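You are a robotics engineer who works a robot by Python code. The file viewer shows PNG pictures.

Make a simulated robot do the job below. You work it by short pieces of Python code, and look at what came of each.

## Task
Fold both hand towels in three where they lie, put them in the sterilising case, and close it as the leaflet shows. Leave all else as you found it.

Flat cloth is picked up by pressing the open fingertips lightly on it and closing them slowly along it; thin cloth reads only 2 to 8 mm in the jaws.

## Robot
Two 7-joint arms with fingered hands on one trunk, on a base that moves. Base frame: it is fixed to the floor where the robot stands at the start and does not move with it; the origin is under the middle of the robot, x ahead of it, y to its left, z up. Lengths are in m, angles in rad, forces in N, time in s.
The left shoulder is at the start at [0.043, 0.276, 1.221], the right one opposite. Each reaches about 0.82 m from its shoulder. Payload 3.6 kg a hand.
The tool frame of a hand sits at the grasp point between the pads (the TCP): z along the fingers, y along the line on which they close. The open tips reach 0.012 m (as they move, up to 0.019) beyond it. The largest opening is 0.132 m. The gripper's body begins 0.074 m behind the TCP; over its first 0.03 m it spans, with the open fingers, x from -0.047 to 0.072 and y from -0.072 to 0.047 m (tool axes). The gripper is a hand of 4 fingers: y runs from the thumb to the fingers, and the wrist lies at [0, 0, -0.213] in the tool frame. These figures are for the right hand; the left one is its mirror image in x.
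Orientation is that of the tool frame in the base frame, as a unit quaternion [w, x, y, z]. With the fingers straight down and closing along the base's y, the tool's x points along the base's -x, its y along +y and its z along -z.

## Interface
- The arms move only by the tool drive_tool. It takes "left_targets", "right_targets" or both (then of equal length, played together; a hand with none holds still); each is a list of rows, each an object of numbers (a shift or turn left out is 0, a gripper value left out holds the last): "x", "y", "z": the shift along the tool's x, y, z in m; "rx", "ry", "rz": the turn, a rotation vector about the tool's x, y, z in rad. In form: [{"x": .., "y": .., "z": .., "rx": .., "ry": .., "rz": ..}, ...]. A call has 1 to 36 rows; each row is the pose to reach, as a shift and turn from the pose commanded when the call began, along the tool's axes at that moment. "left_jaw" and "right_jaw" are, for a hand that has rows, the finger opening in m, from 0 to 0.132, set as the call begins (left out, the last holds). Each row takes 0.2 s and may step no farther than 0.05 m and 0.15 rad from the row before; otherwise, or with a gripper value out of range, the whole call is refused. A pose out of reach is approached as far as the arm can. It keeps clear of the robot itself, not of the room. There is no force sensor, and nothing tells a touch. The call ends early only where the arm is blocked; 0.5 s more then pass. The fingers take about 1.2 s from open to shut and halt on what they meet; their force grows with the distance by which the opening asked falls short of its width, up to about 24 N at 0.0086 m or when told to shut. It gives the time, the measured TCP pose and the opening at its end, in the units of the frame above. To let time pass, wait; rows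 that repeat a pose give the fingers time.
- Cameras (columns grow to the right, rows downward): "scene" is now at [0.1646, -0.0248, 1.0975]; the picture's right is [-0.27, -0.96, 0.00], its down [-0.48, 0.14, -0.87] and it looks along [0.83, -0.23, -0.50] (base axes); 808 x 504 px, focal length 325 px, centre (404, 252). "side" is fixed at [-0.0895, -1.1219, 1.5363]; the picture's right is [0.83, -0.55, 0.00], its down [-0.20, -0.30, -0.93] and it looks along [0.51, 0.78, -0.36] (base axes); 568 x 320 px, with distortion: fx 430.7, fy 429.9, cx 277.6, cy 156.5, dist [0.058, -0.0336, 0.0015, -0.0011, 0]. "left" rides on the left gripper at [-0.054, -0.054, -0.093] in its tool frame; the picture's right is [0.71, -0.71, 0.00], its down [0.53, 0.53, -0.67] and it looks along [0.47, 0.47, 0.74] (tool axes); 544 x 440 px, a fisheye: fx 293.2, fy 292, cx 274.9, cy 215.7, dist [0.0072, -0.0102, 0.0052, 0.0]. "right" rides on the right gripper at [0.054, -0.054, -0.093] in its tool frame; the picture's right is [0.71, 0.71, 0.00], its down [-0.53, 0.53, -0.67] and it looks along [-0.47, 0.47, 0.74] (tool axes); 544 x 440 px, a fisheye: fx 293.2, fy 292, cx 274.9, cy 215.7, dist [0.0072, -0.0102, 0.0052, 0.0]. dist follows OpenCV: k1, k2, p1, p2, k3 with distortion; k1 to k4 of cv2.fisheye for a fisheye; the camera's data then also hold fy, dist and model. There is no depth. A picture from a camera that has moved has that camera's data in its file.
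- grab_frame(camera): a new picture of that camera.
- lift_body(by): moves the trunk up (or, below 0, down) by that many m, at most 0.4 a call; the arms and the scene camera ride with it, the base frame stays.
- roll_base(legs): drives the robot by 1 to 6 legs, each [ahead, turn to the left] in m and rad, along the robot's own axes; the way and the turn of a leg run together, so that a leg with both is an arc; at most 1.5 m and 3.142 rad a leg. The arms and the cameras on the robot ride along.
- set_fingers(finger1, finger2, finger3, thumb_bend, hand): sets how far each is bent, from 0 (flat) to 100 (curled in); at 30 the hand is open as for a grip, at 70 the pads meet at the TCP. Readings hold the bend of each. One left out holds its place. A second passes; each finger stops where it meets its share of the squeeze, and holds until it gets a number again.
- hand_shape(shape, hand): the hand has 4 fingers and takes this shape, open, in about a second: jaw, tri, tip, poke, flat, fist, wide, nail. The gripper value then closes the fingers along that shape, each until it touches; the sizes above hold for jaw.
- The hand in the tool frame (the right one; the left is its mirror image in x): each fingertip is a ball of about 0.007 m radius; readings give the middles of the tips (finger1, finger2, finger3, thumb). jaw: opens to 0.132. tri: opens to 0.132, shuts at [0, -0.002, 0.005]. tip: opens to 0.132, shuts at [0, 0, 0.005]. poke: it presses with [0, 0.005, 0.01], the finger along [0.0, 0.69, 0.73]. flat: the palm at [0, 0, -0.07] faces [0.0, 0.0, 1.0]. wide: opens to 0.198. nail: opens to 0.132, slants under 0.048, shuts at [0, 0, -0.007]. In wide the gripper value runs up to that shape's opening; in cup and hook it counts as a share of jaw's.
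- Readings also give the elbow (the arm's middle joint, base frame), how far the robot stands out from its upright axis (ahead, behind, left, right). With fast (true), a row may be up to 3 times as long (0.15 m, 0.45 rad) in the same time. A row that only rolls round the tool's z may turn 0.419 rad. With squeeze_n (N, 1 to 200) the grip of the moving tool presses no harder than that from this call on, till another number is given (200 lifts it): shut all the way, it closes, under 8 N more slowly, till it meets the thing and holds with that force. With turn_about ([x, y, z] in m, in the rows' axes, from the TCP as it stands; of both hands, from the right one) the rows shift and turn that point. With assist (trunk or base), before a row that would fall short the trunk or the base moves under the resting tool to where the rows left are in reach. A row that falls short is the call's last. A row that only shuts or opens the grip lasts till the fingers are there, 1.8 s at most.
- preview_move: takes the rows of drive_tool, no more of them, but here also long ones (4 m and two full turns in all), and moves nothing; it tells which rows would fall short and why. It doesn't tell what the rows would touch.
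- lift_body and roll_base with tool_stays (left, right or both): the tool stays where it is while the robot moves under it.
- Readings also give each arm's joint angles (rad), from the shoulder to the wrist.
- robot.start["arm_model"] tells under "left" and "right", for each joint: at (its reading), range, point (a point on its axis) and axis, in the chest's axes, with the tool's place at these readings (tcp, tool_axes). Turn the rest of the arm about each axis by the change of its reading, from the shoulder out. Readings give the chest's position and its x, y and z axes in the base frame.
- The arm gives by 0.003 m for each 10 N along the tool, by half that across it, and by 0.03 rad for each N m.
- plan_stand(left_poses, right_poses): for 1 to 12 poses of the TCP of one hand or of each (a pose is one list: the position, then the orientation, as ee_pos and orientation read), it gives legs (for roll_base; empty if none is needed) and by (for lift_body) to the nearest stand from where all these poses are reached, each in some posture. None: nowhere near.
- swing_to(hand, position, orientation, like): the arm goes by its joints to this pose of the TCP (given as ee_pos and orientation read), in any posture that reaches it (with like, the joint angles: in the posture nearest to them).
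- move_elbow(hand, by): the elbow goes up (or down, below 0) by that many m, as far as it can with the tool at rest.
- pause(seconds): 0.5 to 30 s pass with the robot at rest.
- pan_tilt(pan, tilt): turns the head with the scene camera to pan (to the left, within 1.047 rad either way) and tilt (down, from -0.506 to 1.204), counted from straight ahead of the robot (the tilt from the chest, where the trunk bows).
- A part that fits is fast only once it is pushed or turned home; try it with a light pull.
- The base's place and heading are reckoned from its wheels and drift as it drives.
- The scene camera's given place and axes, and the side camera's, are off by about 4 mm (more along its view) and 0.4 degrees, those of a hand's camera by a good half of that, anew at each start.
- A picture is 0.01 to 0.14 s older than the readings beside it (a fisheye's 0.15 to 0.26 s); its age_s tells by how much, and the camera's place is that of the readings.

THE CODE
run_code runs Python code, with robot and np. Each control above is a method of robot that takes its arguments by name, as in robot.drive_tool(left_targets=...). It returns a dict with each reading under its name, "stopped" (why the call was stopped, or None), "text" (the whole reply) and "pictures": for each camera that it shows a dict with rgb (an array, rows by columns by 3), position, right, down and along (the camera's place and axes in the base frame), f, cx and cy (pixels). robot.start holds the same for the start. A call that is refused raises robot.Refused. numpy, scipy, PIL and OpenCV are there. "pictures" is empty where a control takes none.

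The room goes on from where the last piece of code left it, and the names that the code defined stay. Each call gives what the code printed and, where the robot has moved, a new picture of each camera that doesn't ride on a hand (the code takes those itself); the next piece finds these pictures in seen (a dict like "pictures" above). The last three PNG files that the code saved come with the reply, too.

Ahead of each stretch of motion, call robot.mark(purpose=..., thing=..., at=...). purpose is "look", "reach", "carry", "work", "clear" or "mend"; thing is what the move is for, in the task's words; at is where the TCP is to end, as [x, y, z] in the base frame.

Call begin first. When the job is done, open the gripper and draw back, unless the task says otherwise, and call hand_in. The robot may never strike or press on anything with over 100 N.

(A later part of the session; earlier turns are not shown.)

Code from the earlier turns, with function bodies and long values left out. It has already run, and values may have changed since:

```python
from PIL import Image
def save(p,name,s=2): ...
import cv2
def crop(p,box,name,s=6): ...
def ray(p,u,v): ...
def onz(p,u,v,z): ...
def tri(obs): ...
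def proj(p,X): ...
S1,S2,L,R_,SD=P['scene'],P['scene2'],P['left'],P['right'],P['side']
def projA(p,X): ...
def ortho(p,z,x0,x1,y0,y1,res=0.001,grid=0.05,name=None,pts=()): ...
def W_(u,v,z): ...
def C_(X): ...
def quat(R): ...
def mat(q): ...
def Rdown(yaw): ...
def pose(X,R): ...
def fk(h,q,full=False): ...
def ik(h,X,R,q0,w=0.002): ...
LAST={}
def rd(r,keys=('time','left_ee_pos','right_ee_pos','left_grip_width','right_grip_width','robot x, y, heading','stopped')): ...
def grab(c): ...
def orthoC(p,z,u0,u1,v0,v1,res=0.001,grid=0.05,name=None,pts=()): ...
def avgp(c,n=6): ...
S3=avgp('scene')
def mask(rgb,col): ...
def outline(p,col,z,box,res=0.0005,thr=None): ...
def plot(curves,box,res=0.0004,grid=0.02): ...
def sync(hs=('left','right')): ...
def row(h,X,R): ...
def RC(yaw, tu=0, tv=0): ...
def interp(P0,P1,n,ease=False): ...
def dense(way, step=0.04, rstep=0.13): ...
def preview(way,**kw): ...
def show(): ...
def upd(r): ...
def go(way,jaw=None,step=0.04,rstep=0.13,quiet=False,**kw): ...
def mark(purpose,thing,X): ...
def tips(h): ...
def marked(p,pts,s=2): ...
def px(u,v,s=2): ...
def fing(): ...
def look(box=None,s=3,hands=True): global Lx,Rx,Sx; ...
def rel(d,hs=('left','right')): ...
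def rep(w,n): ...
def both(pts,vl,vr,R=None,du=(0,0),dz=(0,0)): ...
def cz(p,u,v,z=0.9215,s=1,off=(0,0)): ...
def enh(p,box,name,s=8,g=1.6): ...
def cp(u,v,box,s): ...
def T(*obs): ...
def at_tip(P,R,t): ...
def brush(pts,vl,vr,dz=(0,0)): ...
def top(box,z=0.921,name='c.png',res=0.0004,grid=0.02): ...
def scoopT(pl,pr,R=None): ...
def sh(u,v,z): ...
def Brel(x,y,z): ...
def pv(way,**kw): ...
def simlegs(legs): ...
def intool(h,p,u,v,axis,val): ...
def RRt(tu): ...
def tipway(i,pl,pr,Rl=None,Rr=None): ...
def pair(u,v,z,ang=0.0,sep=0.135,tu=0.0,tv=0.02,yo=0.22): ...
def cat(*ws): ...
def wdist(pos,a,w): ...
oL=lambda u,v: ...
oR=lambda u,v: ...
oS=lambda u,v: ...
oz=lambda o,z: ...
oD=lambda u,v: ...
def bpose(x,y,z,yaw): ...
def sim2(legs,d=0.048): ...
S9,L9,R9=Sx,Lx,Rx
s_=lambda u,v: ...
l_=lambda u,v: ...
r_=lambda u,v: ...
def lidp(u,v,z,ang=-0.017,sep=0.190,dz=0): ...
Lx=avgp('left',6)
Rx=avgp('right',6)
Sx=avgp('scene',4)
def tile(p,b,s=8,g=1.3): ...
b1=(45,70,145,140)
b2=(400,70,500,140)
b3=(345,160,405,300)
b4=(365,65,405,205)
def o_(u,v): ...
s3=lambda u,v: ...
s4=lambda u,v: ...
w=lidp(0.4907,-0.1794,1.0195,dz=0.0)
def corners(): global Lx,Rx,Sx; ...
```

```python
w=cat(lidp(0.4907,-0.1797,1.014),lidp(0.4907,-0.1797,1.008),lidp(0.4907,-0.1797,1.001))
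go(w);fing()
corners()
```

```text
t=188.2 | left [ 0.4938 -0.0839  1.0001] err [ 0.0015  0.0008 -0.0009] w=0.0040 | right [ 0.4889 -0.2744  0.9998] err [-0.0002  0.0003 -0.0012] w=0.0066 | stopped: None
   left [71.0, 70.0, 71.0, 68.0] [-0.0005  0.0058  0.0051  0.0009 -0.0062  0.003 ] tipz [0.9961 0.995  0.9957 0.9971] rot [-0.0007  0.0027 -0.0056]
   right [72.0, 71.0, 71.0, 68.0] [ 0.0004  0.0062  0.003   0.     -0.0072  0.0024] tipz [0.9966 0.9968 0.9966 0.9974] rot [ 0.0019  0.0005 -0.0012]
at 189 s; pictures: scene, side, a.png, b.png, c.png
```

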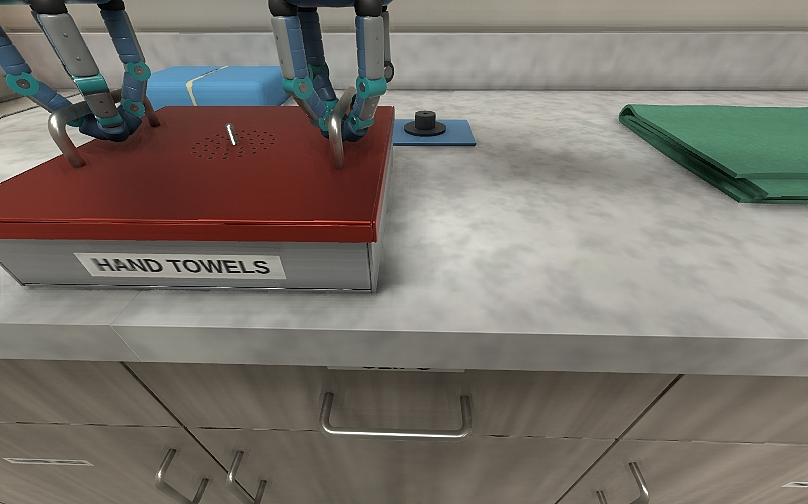

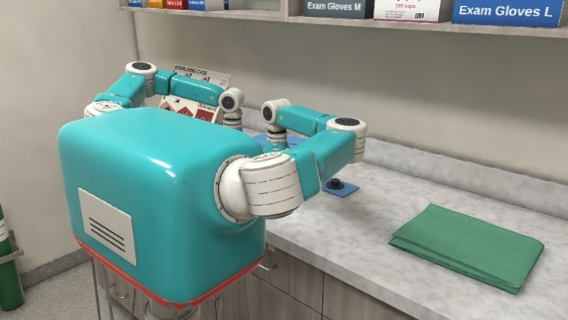

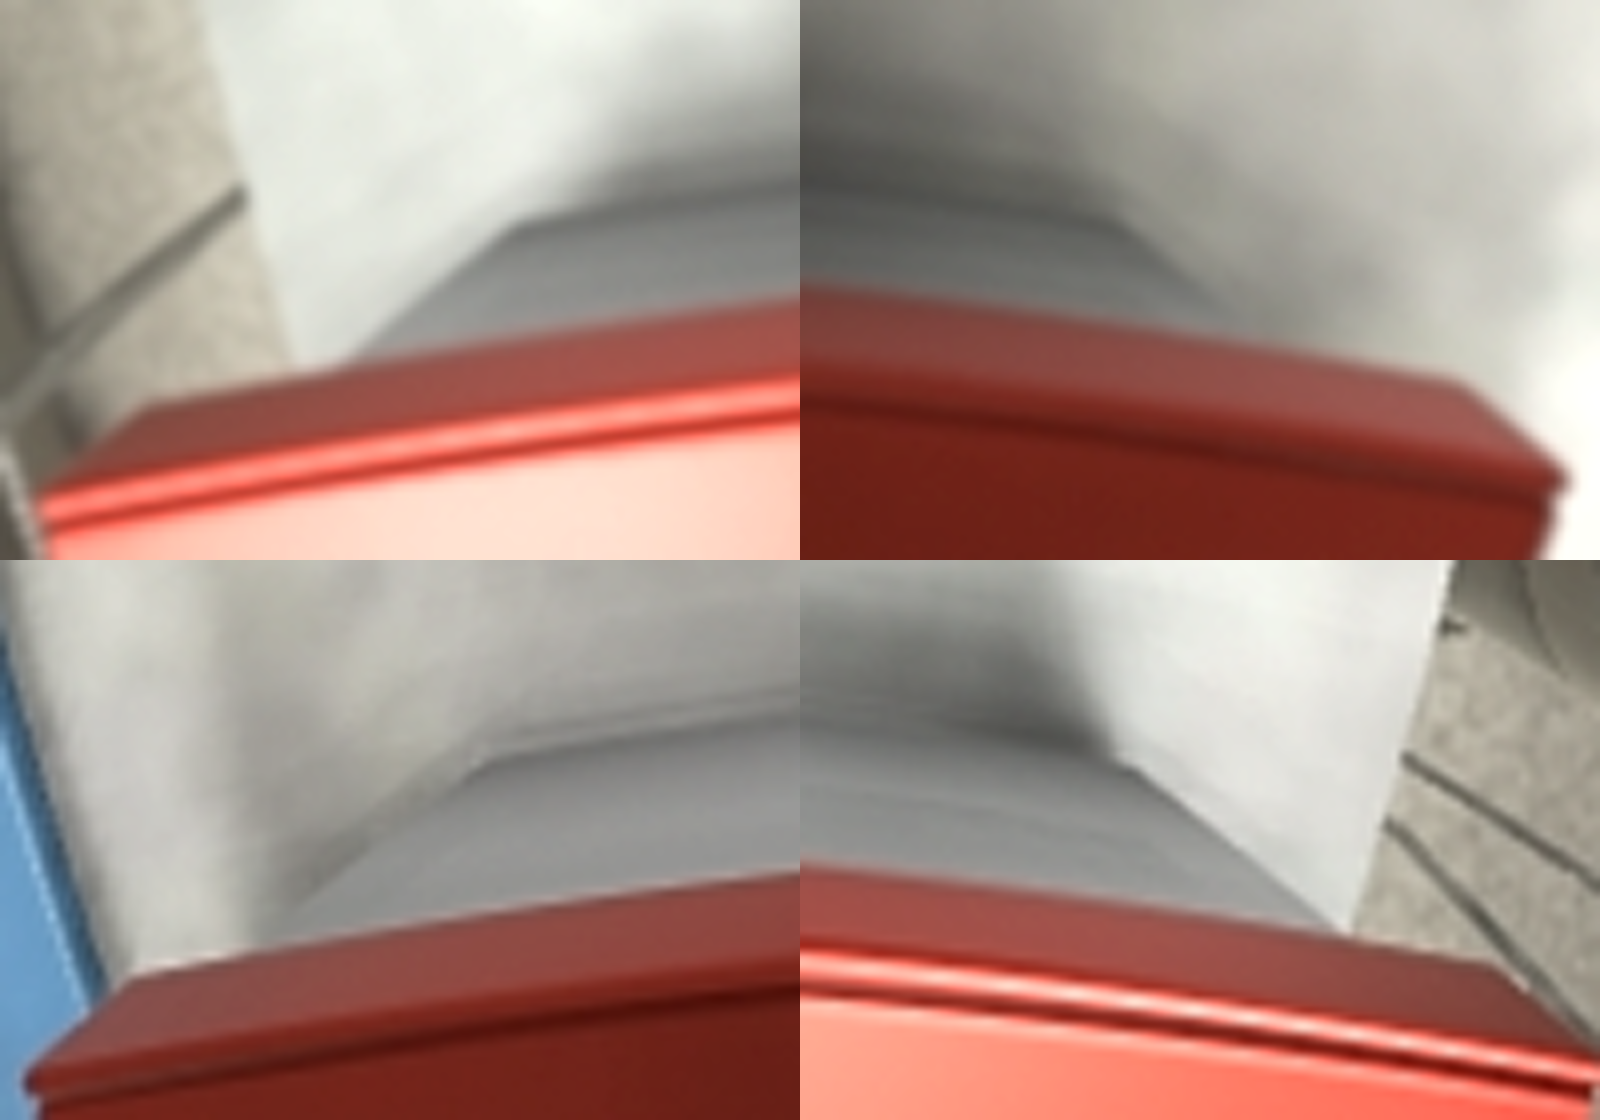

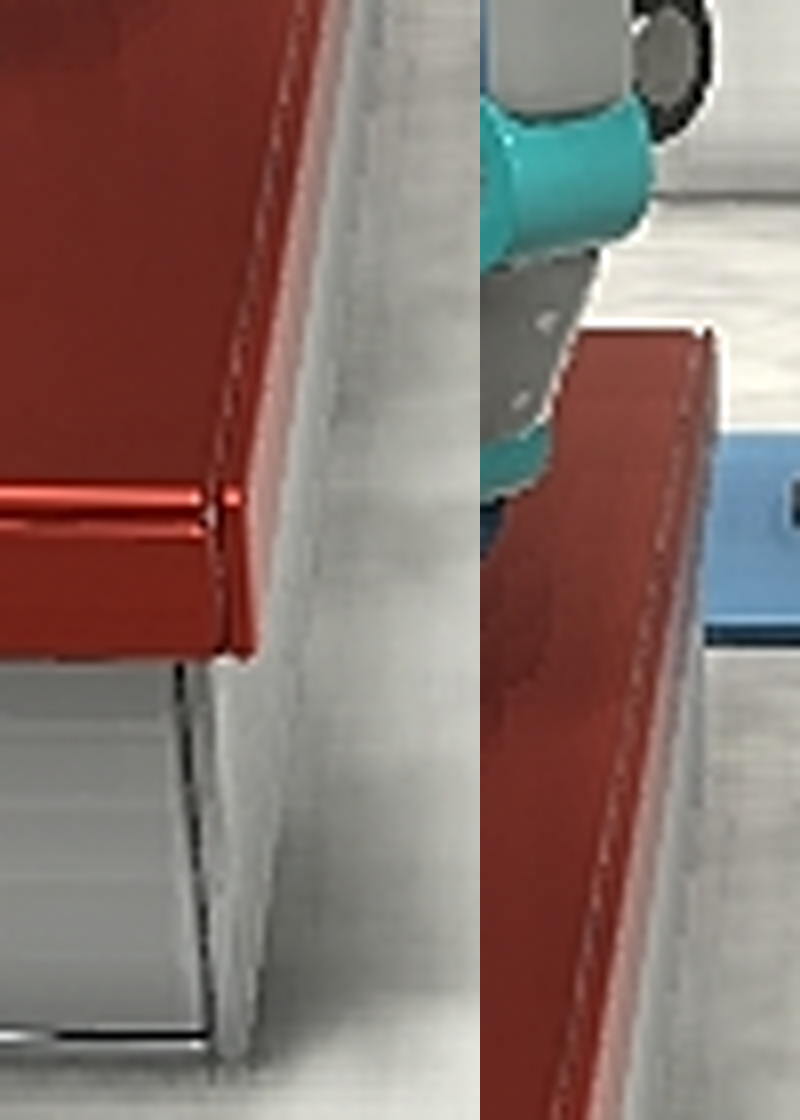

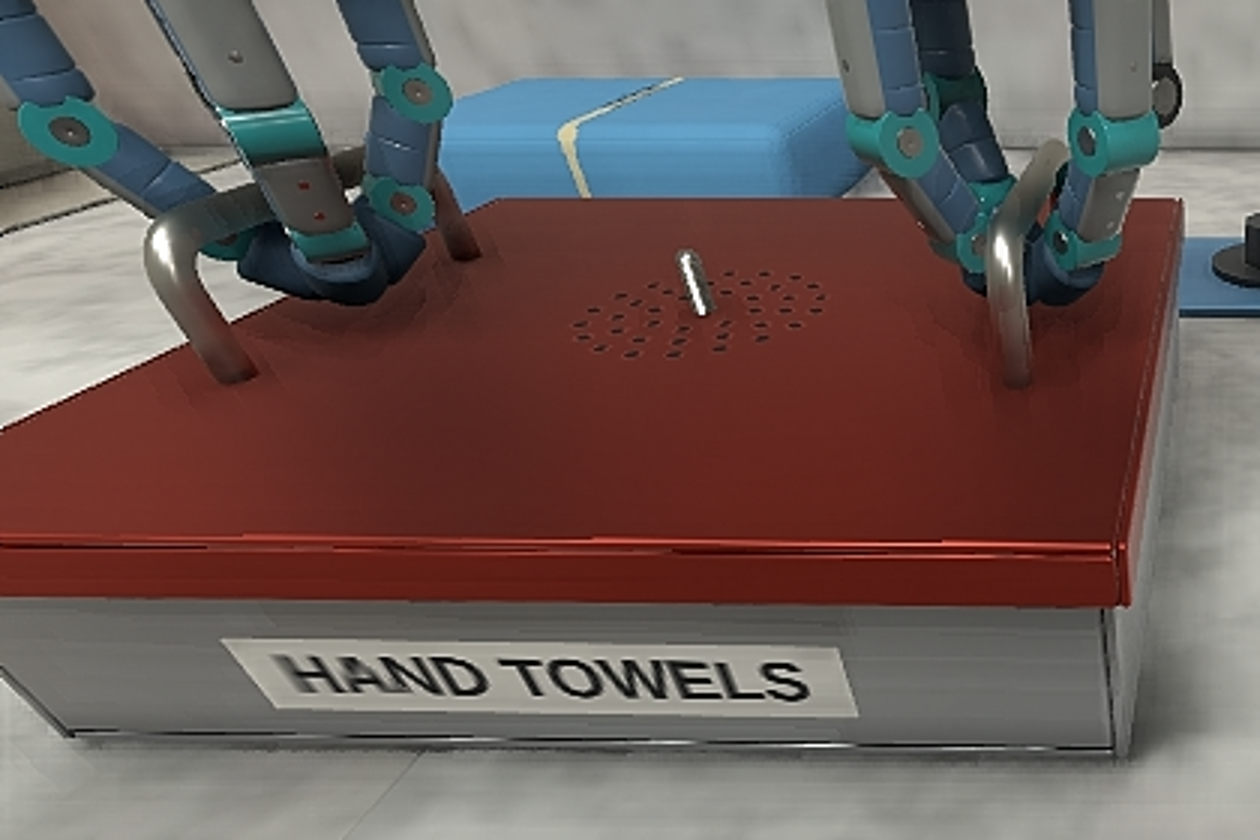

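```python
print('lid NR bot',T(o_(1495,970),s3(255,657)),'top',T(o_(1599,1068),s3(243,490)))
print('lid FR top',T(o_(22,1080),s4(715,328)))
print('lid FL top',T(o_(1570,478),(Sx,*cp(500,199,(0,40,420,320),3))))
# heights from the known side length 0.2295
for nm,(n,f) in {'left':((145,403),(1462,382)),'right':((1495,970),(132,980))}.items():
    for z in (0.963,0.965,0.967): 
        A=oz(o_(*n),z);B=oz(o_(*f),z);print(nm,z,A,B,round(np.linalg.norm(A-B),4))
```

```text
lid NR bot (array([ 0.3734, -0.3039,  0.9668]), [0.0001, 0.0001]) top (array([ 0.3745, -0.3038,  0.9811]), [0.0001, 0.0001])
lid FR top (array([ 0.6014, -0.3084,  0.9839]), [0.0002, 0.0002])
lid FL top (array([ 0.6037, -0.052 ,  0.9824]), [0.0003, 0.0003])
left 0.963 [ 0.375  -0.0493  0.963 ] [ 0.6086 -0.0536  0.963 ] 0.2337
left 0.965 [ 0.3768 -0.0486  0.965 ] [ 0.6069 -0.0529  0.965 ] 0.2301
left 0.967 [ 0.3787 -0.0479  0.967 ] [ 0.6052 -0.0522  0.967 ] 0.2266
right 0.963 [ 0.37   -0.3026  0.963 ] [ 0.6082 -0.3065  0.963 ] 0.2382
right 0.965 [ 0.3718 -0.3033  0.965 ] [ 0.6063 -0.3071  0.965 ] 0.2346
right 0.967 [ 0.3736 -0.3041  0.967 ] [ 0.6045 -0.3078  0.967 ] 0.2309
at 189 s; pictures: none, as the robot has not moved
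```

```python
mark('clear','lid of the sterilising case',W_(0.50,-0.275,1.06))
r=upd(robot.drive_tool(left_targets=[{}],right_targets=[{}],left_jaw=0.06,right_jaw=0.06));show()
if min(LAST['left_grip_width'],LAST['right_grip_width'])>0.045:
    go(cat(lidp(0.4907,-0.1797,1.035),lidp(0.51,-0.1797,1.06)))
look((0,40,520,320),3)
```

```text
t=190.6 | left [ 0.4936 -0.0839  1.0001] err [ 0.0013  0.0008 -0.0009] w=0.0595 | right [ 0.4888 -0.2747  0.9999] err [-0.0003  0.     -0.0011] w=0.0591 | stopped: None
t=191.5 | left [ 0.5121 -0.0854  1.0605] err [ 0.0005 -0.0007  0.0005] w=0.0595 | right [ 0.508  -0.2742  1.0587] err [-0.0004  0.0005 -0.0013] w=0.0593 | stopped: None
at 191 s; pictures: scene, side, b.png, a.png
```

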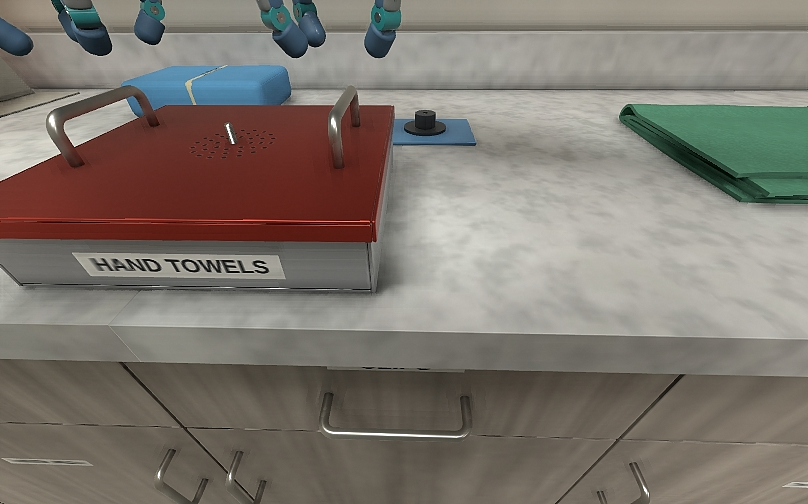

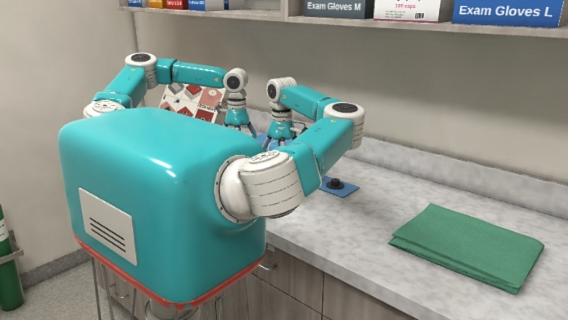

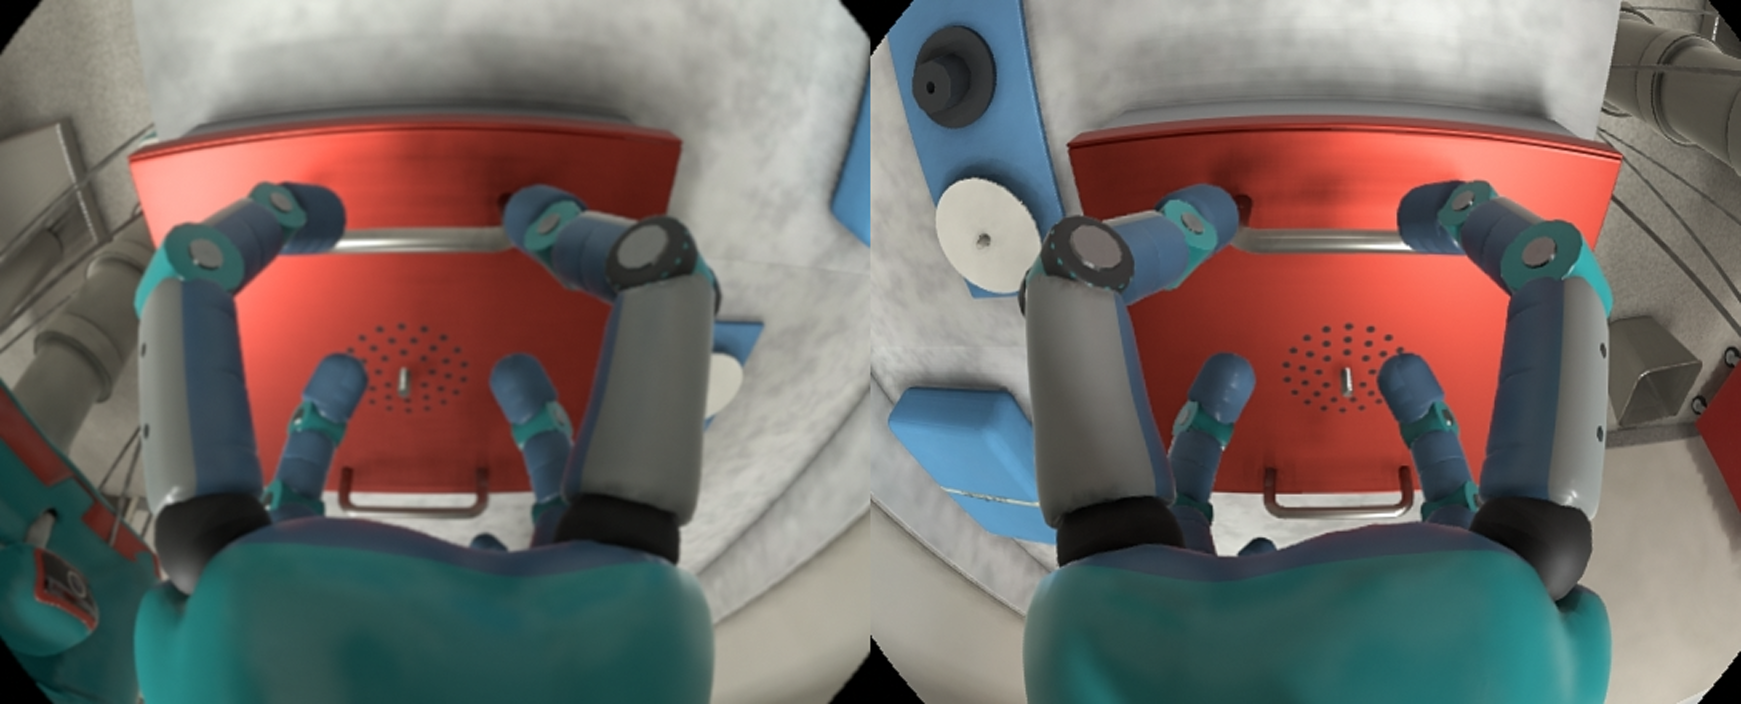

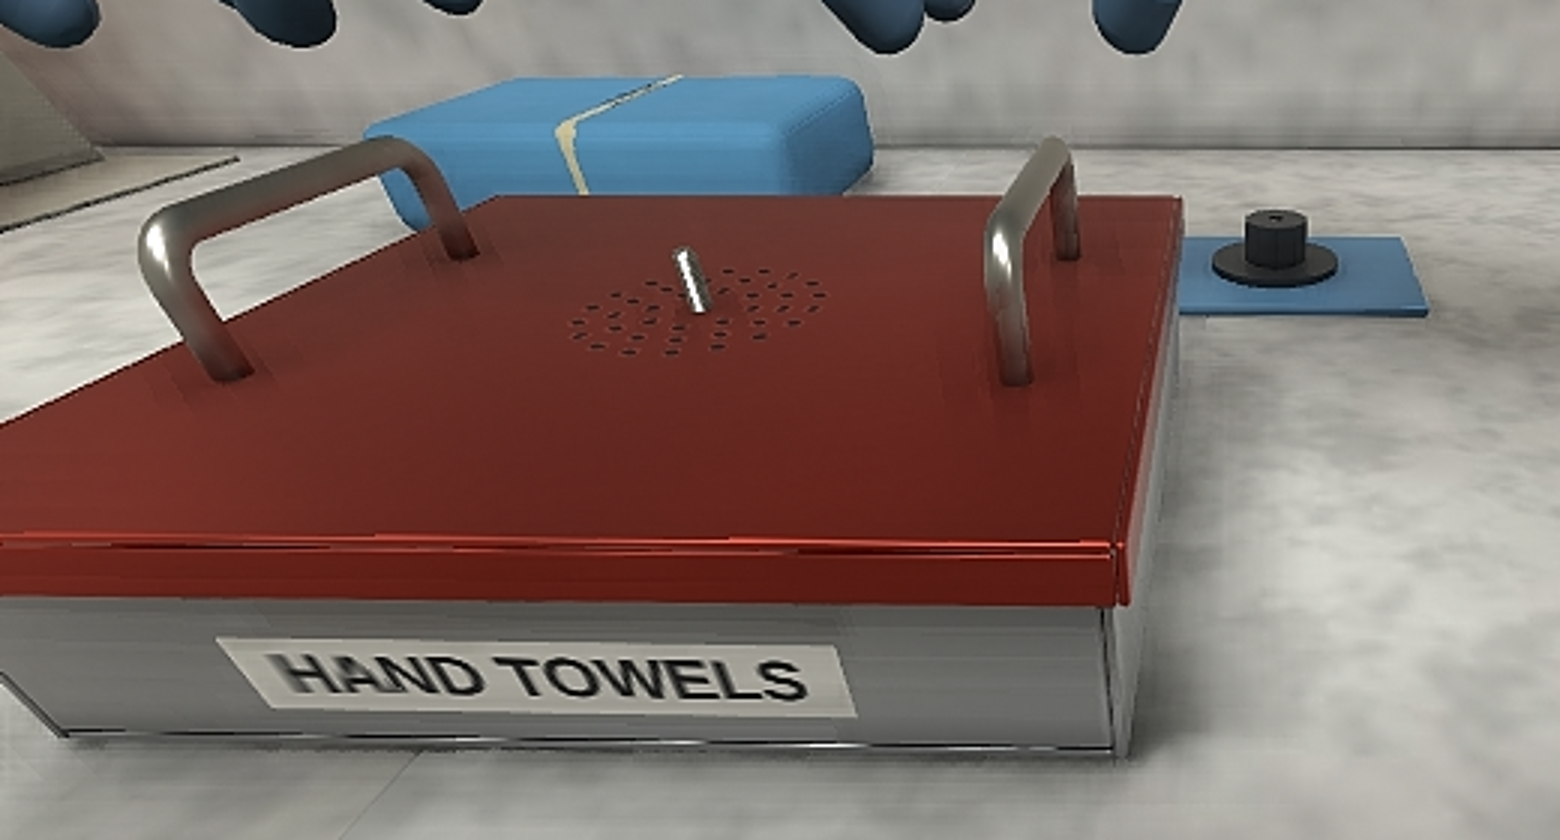

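```python
Lx=avgp('left',8);Rx=avgp('right',8);Sx=avgp('scene',6)
S10,L10,R10=Sx,Lx,Rx
c1=(15,5,125,195)
c2=(225,215,285,265);c3=(268,215,328,265)
A=tile(Rx,c1,6,1.2)
B=np.vstack([tile(Lx,c2,11,1.1),tile(Rx,c3,11,1.1)])
B=np.vstack([B,np.zeros((A.shape[0]-B.shape[0],B.shape[1],3),np.uint8)])
Image.fromarray(np.hstack([A,B])).save('a.png')
c4=(395,100,455,145);c5=(200,112,260,157)
Image.fromarray(np.hstack([tile(Sx,c4,13,1.8),tile(Sx,c5,13,1.3)])).save('b.png')
for nm in ('S1','S2','S3','L','R_'):
    print(nm,globals()[nm]['rgb'].shape,C_(globals()[nm]['position']))
Image.fromarray(np.vstack([np.hstack([S1['rgb'],S2['rgb']]),np.hstack([S3['rgb'],S3['rgb']])])).save('c.png')
```

```text
S1 (504, 808, 3) [ 0.153  -0.0655  1.0975]
S2 (504, 808, 3) [0.1517 0.0332 1.109 ]
S3 (504, 808, 3) [0.2327 0.3282 1.0837]
L (440, 544, 3) [ 0.4987 -0.0744  1.2476]
R_ (440, 544, 3) [ 0.2466 -0.454   1.2066]
at 191 s; pictures: a.png, b.png, c.png
```

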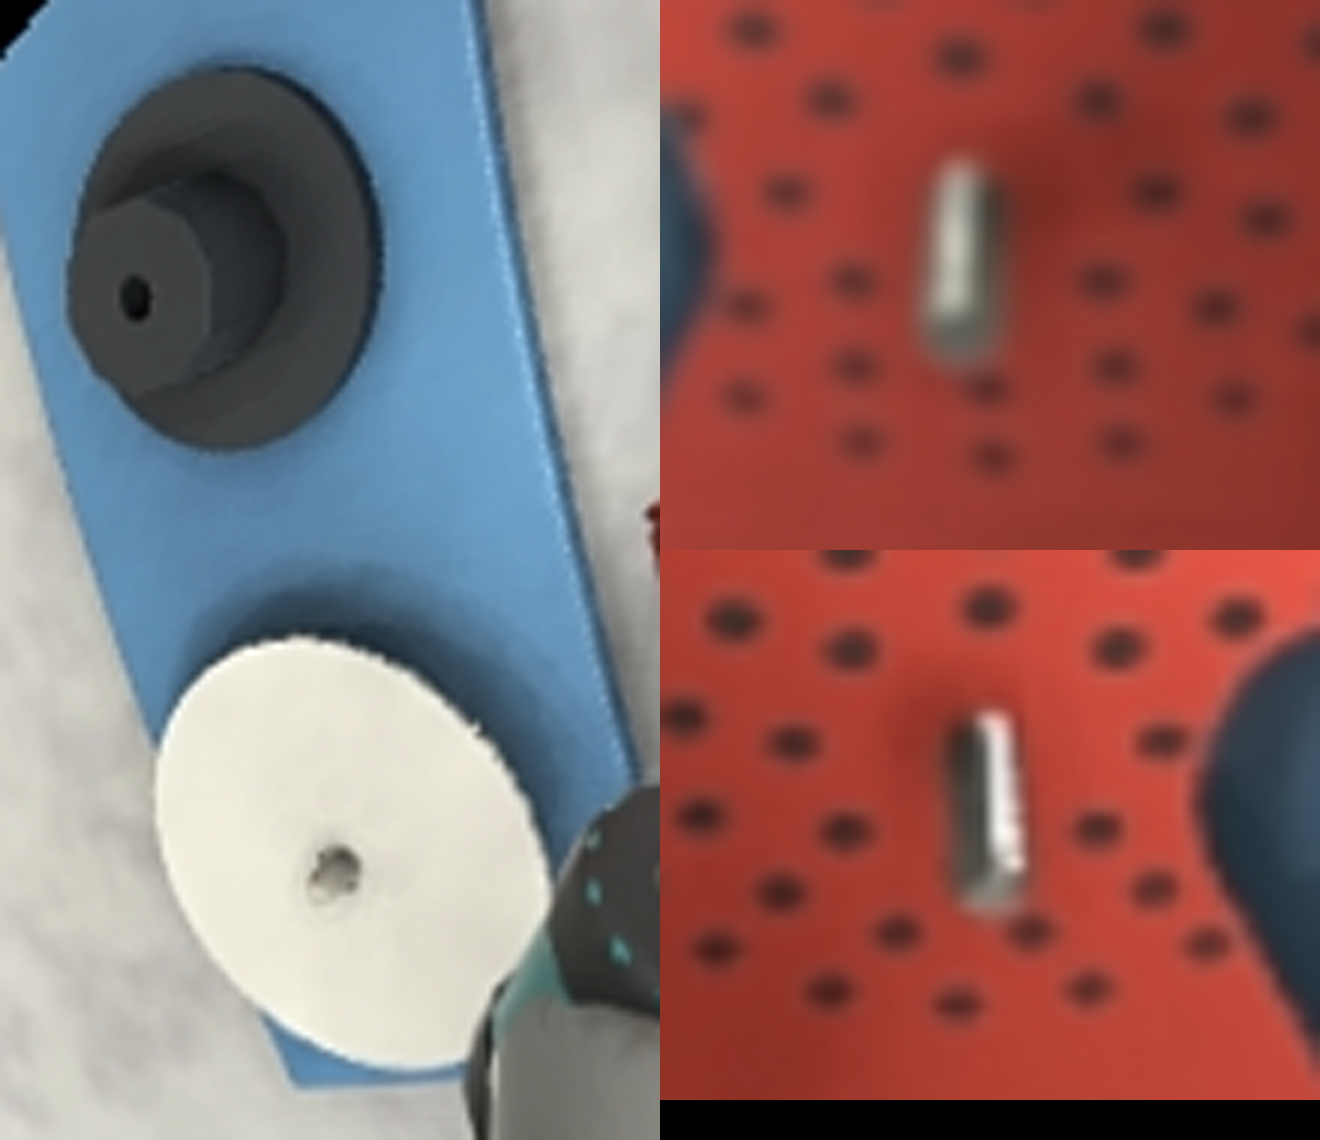

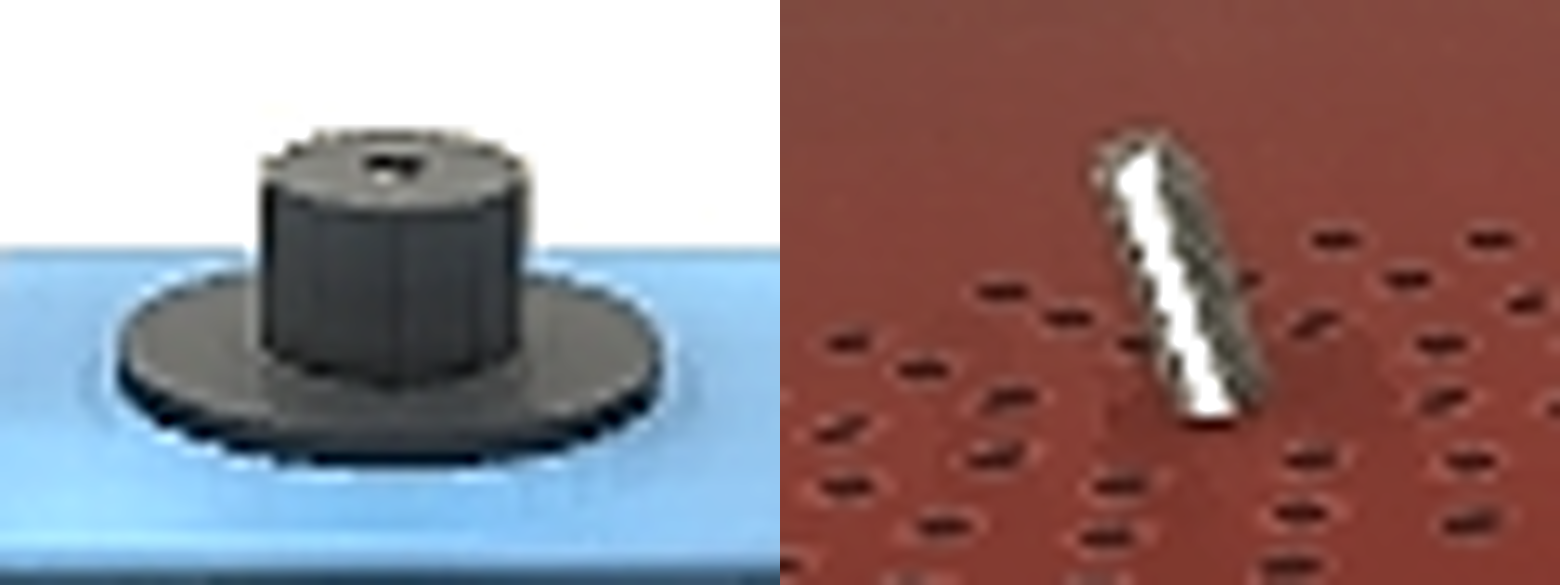

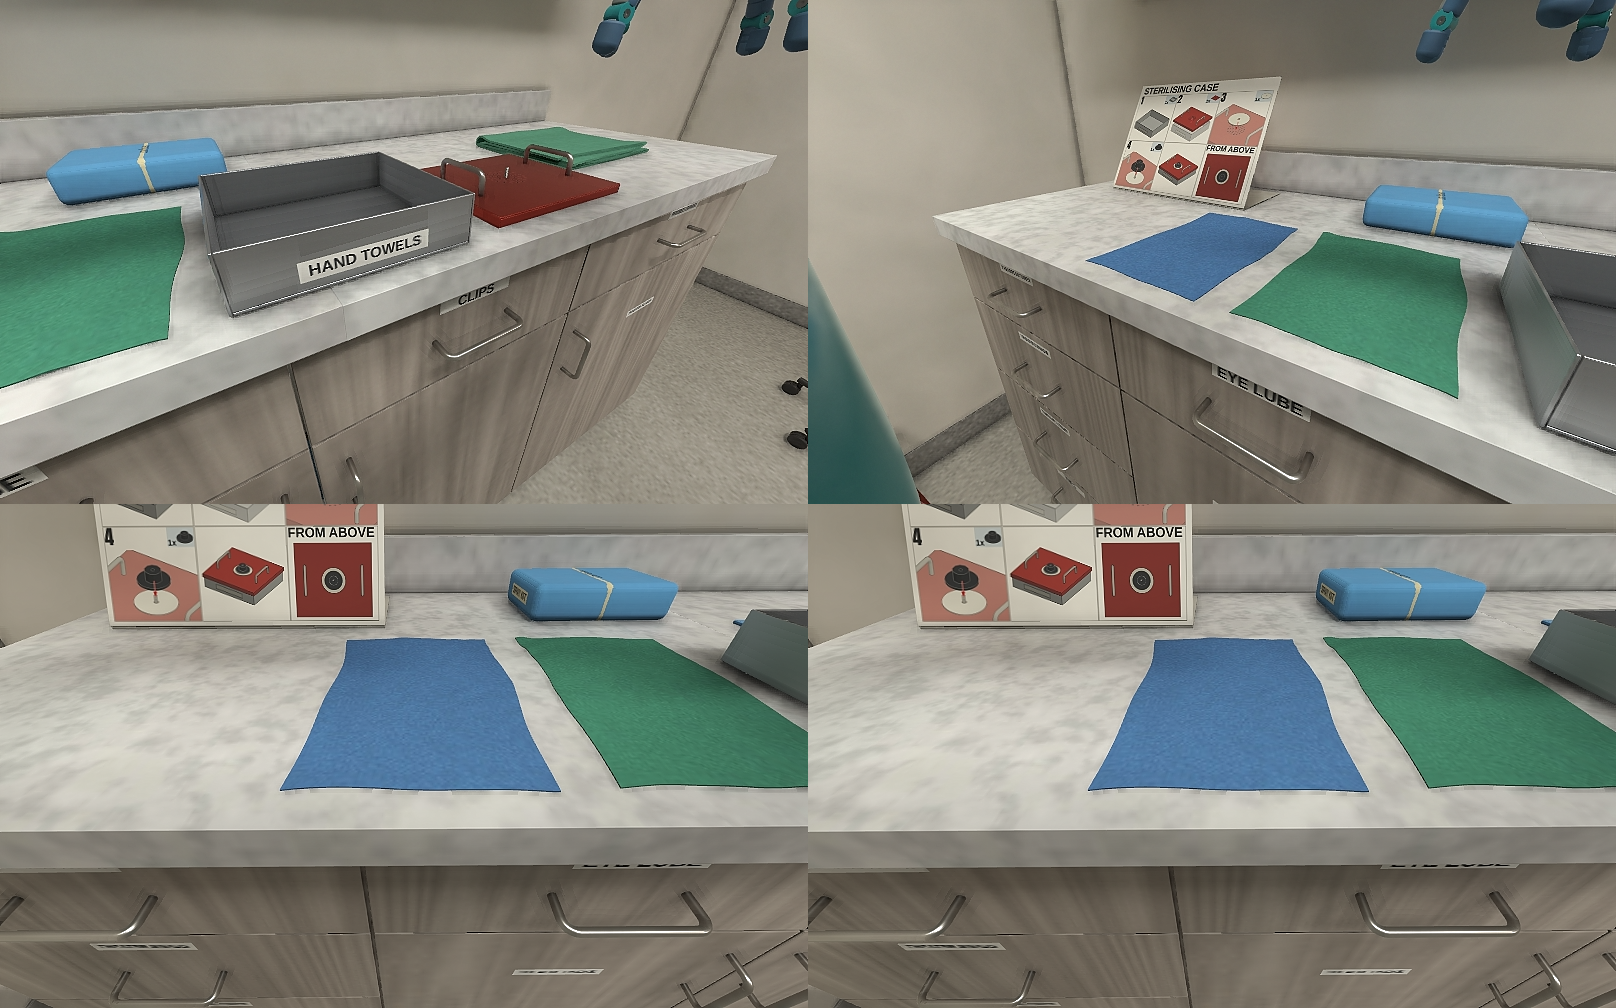

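```python
crop(S3,(100,0,390,125),'c.png',5)
q1=lambda u,v:(R10,*cp(u,v,c1,6)); q2=lambda u,v:(L10,*cp(u-660,v,c2,11)); q3=lambda u,v:(R10,*cp(u-660,v-550,c3,11))
q4=lambda u,v:(S10,*cp(u,v,c4,13)); q5=lambda u,v:(S10,*cp(u-780,v,c5,13))
print('pin top',T(q2(960,335),q3(990,888)),T(q2(960,335),q3(990,888),q5(1140,155)))
print('pin foot',T(q2(968,188),q3(980,738)),T(q2(968,188),q3(980,738),q5(1222,400)))
print('pin w',np.linalg.norm(oz(q3(951,860),0.997)-oz(q3(1026,860),0.997)))
ct=T(q1(137,298),q4(393,168));print('cap top',ct)
zc=ct[0][2]
print('knob',oz(q1(67,285),zc),oz(q1(212,285),zc),oz(q1(140,198),zc),oz(q1(135,395),zc))
print('cap hole',oz(q1(119,298),zc),oz(q1(154,298),zc),oz(q1(137,274),zc),oz(q1(137,322),zc))
from scipy.optimize import least_squares
def circ(P):
    P=np.array(P);s=least_squares(lambda x:np.hypot(P[:,0]-x[0],P[:,1]-x[1])-x[2],[*P[:,:2].mean(0),0.03]);return np.round(s.x,4),round(np.abs(s.fun).max(),4)
for z in (0.926,0.928,0.93): print('flange',z,circ([oz(q1(*q),z) for q in ((225,65),(130,115),(85,200),(130,410),(220,452),(320,400),(372,260),(330,120))]))
for z in (0.935,0.94,0.945): print('disc',z,circ([oz(q1(*q),z) for q in ((300,636),(200,675),(155,790),(190,925),(290,1030),(420,1068),(548,890),(520,790),(420,682))]),oz(q1(336,868),z))
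print('mat',[oz(q1(*q),0.923) for q in ((470,0),(625,790),(295,1088),(0,215))])
print('disc tri',T(q1(336,868),(R9,*px(1031-870.4,460,1.6))) if 0 else '')
```

```text
pin top (array([ 0.4922, -0.1799,  0.9973]), [0.0004, 0.0004]) (array([ 0.4917, -0.1774,  0.9979]), [0.0016, 0.0021, 0.0027])
pin foot (array([ 0.492, -0.18 ,  0.982]), [0.0003, 0.0003]) (array([ 0.4915, -0.1776,  0.9825]), [0.0016, 0.002, 0.0027])
pin w 0.005390829051035301
cap top (array([ 0.6984, -0.3486,  0.9486]), [0.0003, 0.0003])
knob [ 0.7115 -0.3549  0.9486] [ 0.6839 -0.3466  0.9486] [ 0.6933 -0.3625  0.9486] [ 0.7038 -0.3353  0.9486]
cap hole [ 0.7018 -0.3499  0.9486] [ 0.6952 -0.3479  0.9486] [ 0.6972 -0.3522  0.9486] [ 0.6995 -0.3455  0.9486]
flange 0.926 (array([ 0.7018, -0.349 ,  0.0304]), np.float64(0.0009))
flange 0.928 (array([ 0.7001, -0.349 ,  0.0301]), np.float64(0.0009))
flange 0.93 (array([ 0.6984, -0.349 ,  0.0298]), np.float64(0.0009))
disc 0.935 (array([ 0.7067, -0.2483,  0.0413]), np.float64(0.0006)) [ 0.708  -0.2482  0.935 ]
disc 0.94 (array([ 0.7021, -0.2507,  0.0404]), np.float64(0.0006)) [ 0.7034 -0.2506  0.94  ]
disc 0.945 (array([ 0.6976, -0.2531,  0.0394]), np.float64(0.0006)) [ 0.6988 -0.253   0.945 ]
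mat [array([ 0.6499, -0.3743,  0.923 ]), array([ 0.6546, -0.2491,  0.923 ]), array([ 0.7531, -0.1971,  0.923 ]), array([ 0.7486, -0.3714,  0.923 ])]
disc tri
at 191 s; pictures: c.png
```

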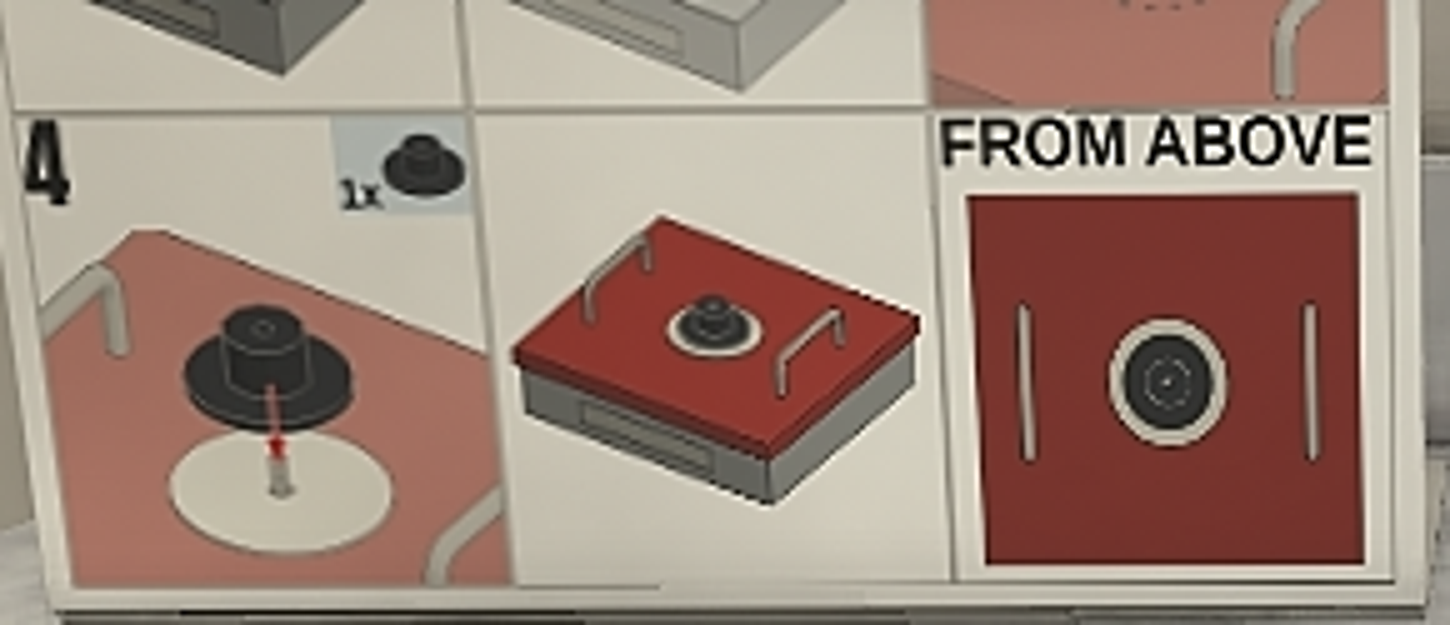

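```python
DX=W_(0.7005,-0.2515,0.947);CX=W_(0.699,-0.349,0.945);PX=W_(0.492,-0.18,1.0)
for yl in (3*np.pi/4,np.pi/2,np.pi/4):
    print('L',yl,robot.preview_move(left_targets=[row('left',DX+[0,0,0.1],RC(yl)),row('left',DX,RC(yl))])['text'][:420])
print('R',robot.preview_move(right_targets=[row('right',CX+[0,0,0.1],RC(np.pi/4)),row('right',CX,RC(np.pi/4))])['text'][:420])
ps=lambda X,R:[*map(float,X),*map(float,quat(R))]
print(robot.plan_stand(left_poses=[ps(DX,RC(3*np.pi/4)),ps(PX,RC(3*np.pi/4))],right_poses=[ps(CX,RC(np.pi/4)),ps(PX,RC(np.pi/4))])['text'][:500])
print(robot.plan_stand(left_poses=[ps(DX,RC(3*np.pi/4)),ps(PX,RC(3*np.pi/4)),ps(CX,RC(3*np.pi/4))])['text'][:500])
print(LAST['chest position'],LAST['chest axes'],LAST['trunk travel left (down, up)'],LAST['stands out'])
print('cab',[oz((S10,*q),0.72) for q in ((327,370),(460,370))])
```

```text
L 2.356194490192345 left hand would fall short: row 1, 2 (row 1: the arm is stretched; short by 0.039 m and 0.0 rad; no clear posture reaches the last pose from here; it does with the base 0.1 m ahead and 0.0 to the left; it does with the tool turned by [-0.262, -0.454, 0.0] rad about the base axes; with assist the robot looks for a place from which the rows are in reach)
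left fingertips at the last pose, as now bent (base frame): [[0.7
L 1.5707963267948966 left hand would fall short: row 1, 2 (row 1: the arm is stretched; short by 0.039 m and 0.122 rad; no clear posture reaches the last pose from here; it does with the base 0.1 m ahead and 0.0 to the left; it does with the tool turned by [0.14, -0.506, 0.0] rad about the base axes; with assist the robot looks for a place from which the rows are in reach)
left fingertips at the last pose, as now bent (base frame): [[0.7
L 0.7853981633974483 left hand would fall short: row 1, 2 (row 1: the arm is stretched; short by 0.039 m and 0.227 rad; no clear posture reaches the last pose from here; it does with the base 0.1 m ahead and 0.0 to the left; it does with the tool turned by [-0.262, -0.454, 0.0] rad about the base axes; with assist the robot looks for a place from which the rows are in reach)
left fingertips at the last pose, as now bent (base frame): [[0
R right hand would fall short: row 1, 2 (row 1: the arm is stretched; short by 0.07 m and 0.0 rad; no clear posture reaches the last pose from here; it does with the base 0.1 m ahead and 0.0 to the left and the trunk moved by -0.15; it does with the tool turned by [0.454, -0.262, 0.0] rad about the base axes; with assist the robot looks for a place from which the rows are in reach)
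right fingertips at the last pose, as
legs: None
by: None
legs: [[-0.075, 0.0], [0.0, -1.047]]
by: 0.0
[0.1385, -0.2962, 1.1982] [[0.9668, 0.2551, -0.0159], [-0.2551, 0.9669, 0.0], [0.0154, 0.0041, 0.9999]] [-0.477, 0.199] [0.514, 0.258, 0.535, 0.347]
cab [array([ 0.4368, -0.2255,  0.72  ]), array([ 0.4375, -0.3891,  0.72  ])]
at 191 s; pictures: scene, side
```

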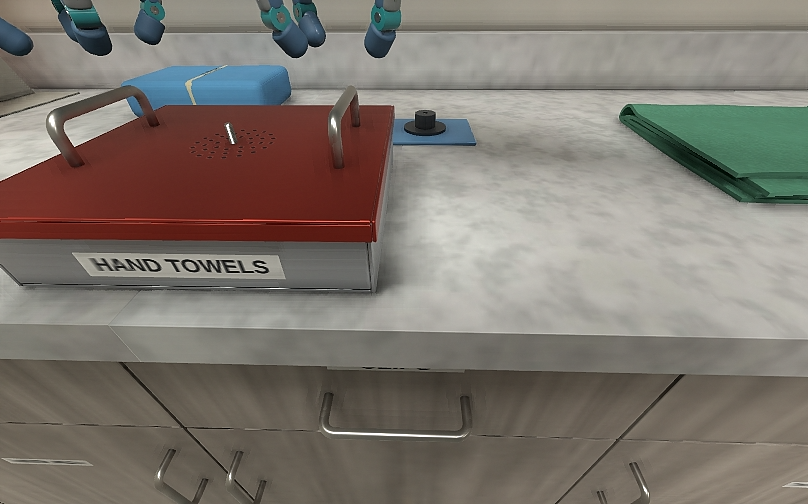

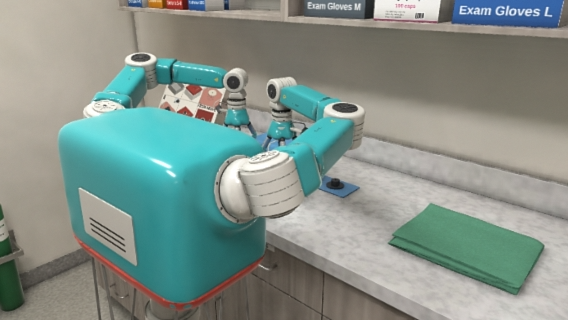

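```python
sim2([[-0.057,0.63]])
mark('reach','filter disc',DX)
r=upd(robot.roll_base(legs=[[-0.057,0.63]],tool_stays='right'));print(r.get('stopped'))
sync();show();print(simlegs([[0,0]]))
RY=RC(np.pi/4)
print(pv({'right':[(DX+[0,0,0.1],RY),(DX,RY),(DX+[0,0,0.1],RY),(PX+[0,0,0.05],RY),(PX,RY),(PX+[0,0,0.05],RY),(CX+[0,0,0.1],RY),(CX,RY)]}))
look((300,40,808,320),3)
```

```text
[ 0.01  -0.362] 0.64 0.345 -0.325
None
t=197.6 | left [0.2292 0.122  1.0601] err [0. 0. 0.] w=0.0598 | right [ 0.5079 -0.2733  1.0584] err [0. 0. 0.] w=0.0593 | stopped: None
(array([ 0.0198, -0.3655]), 0.632, np.float64(0.3544725355890188), np.float64(-0.3147931012912194))
every row is in reach
at 198 s; pictures: scene, side, b.png, a.png
```

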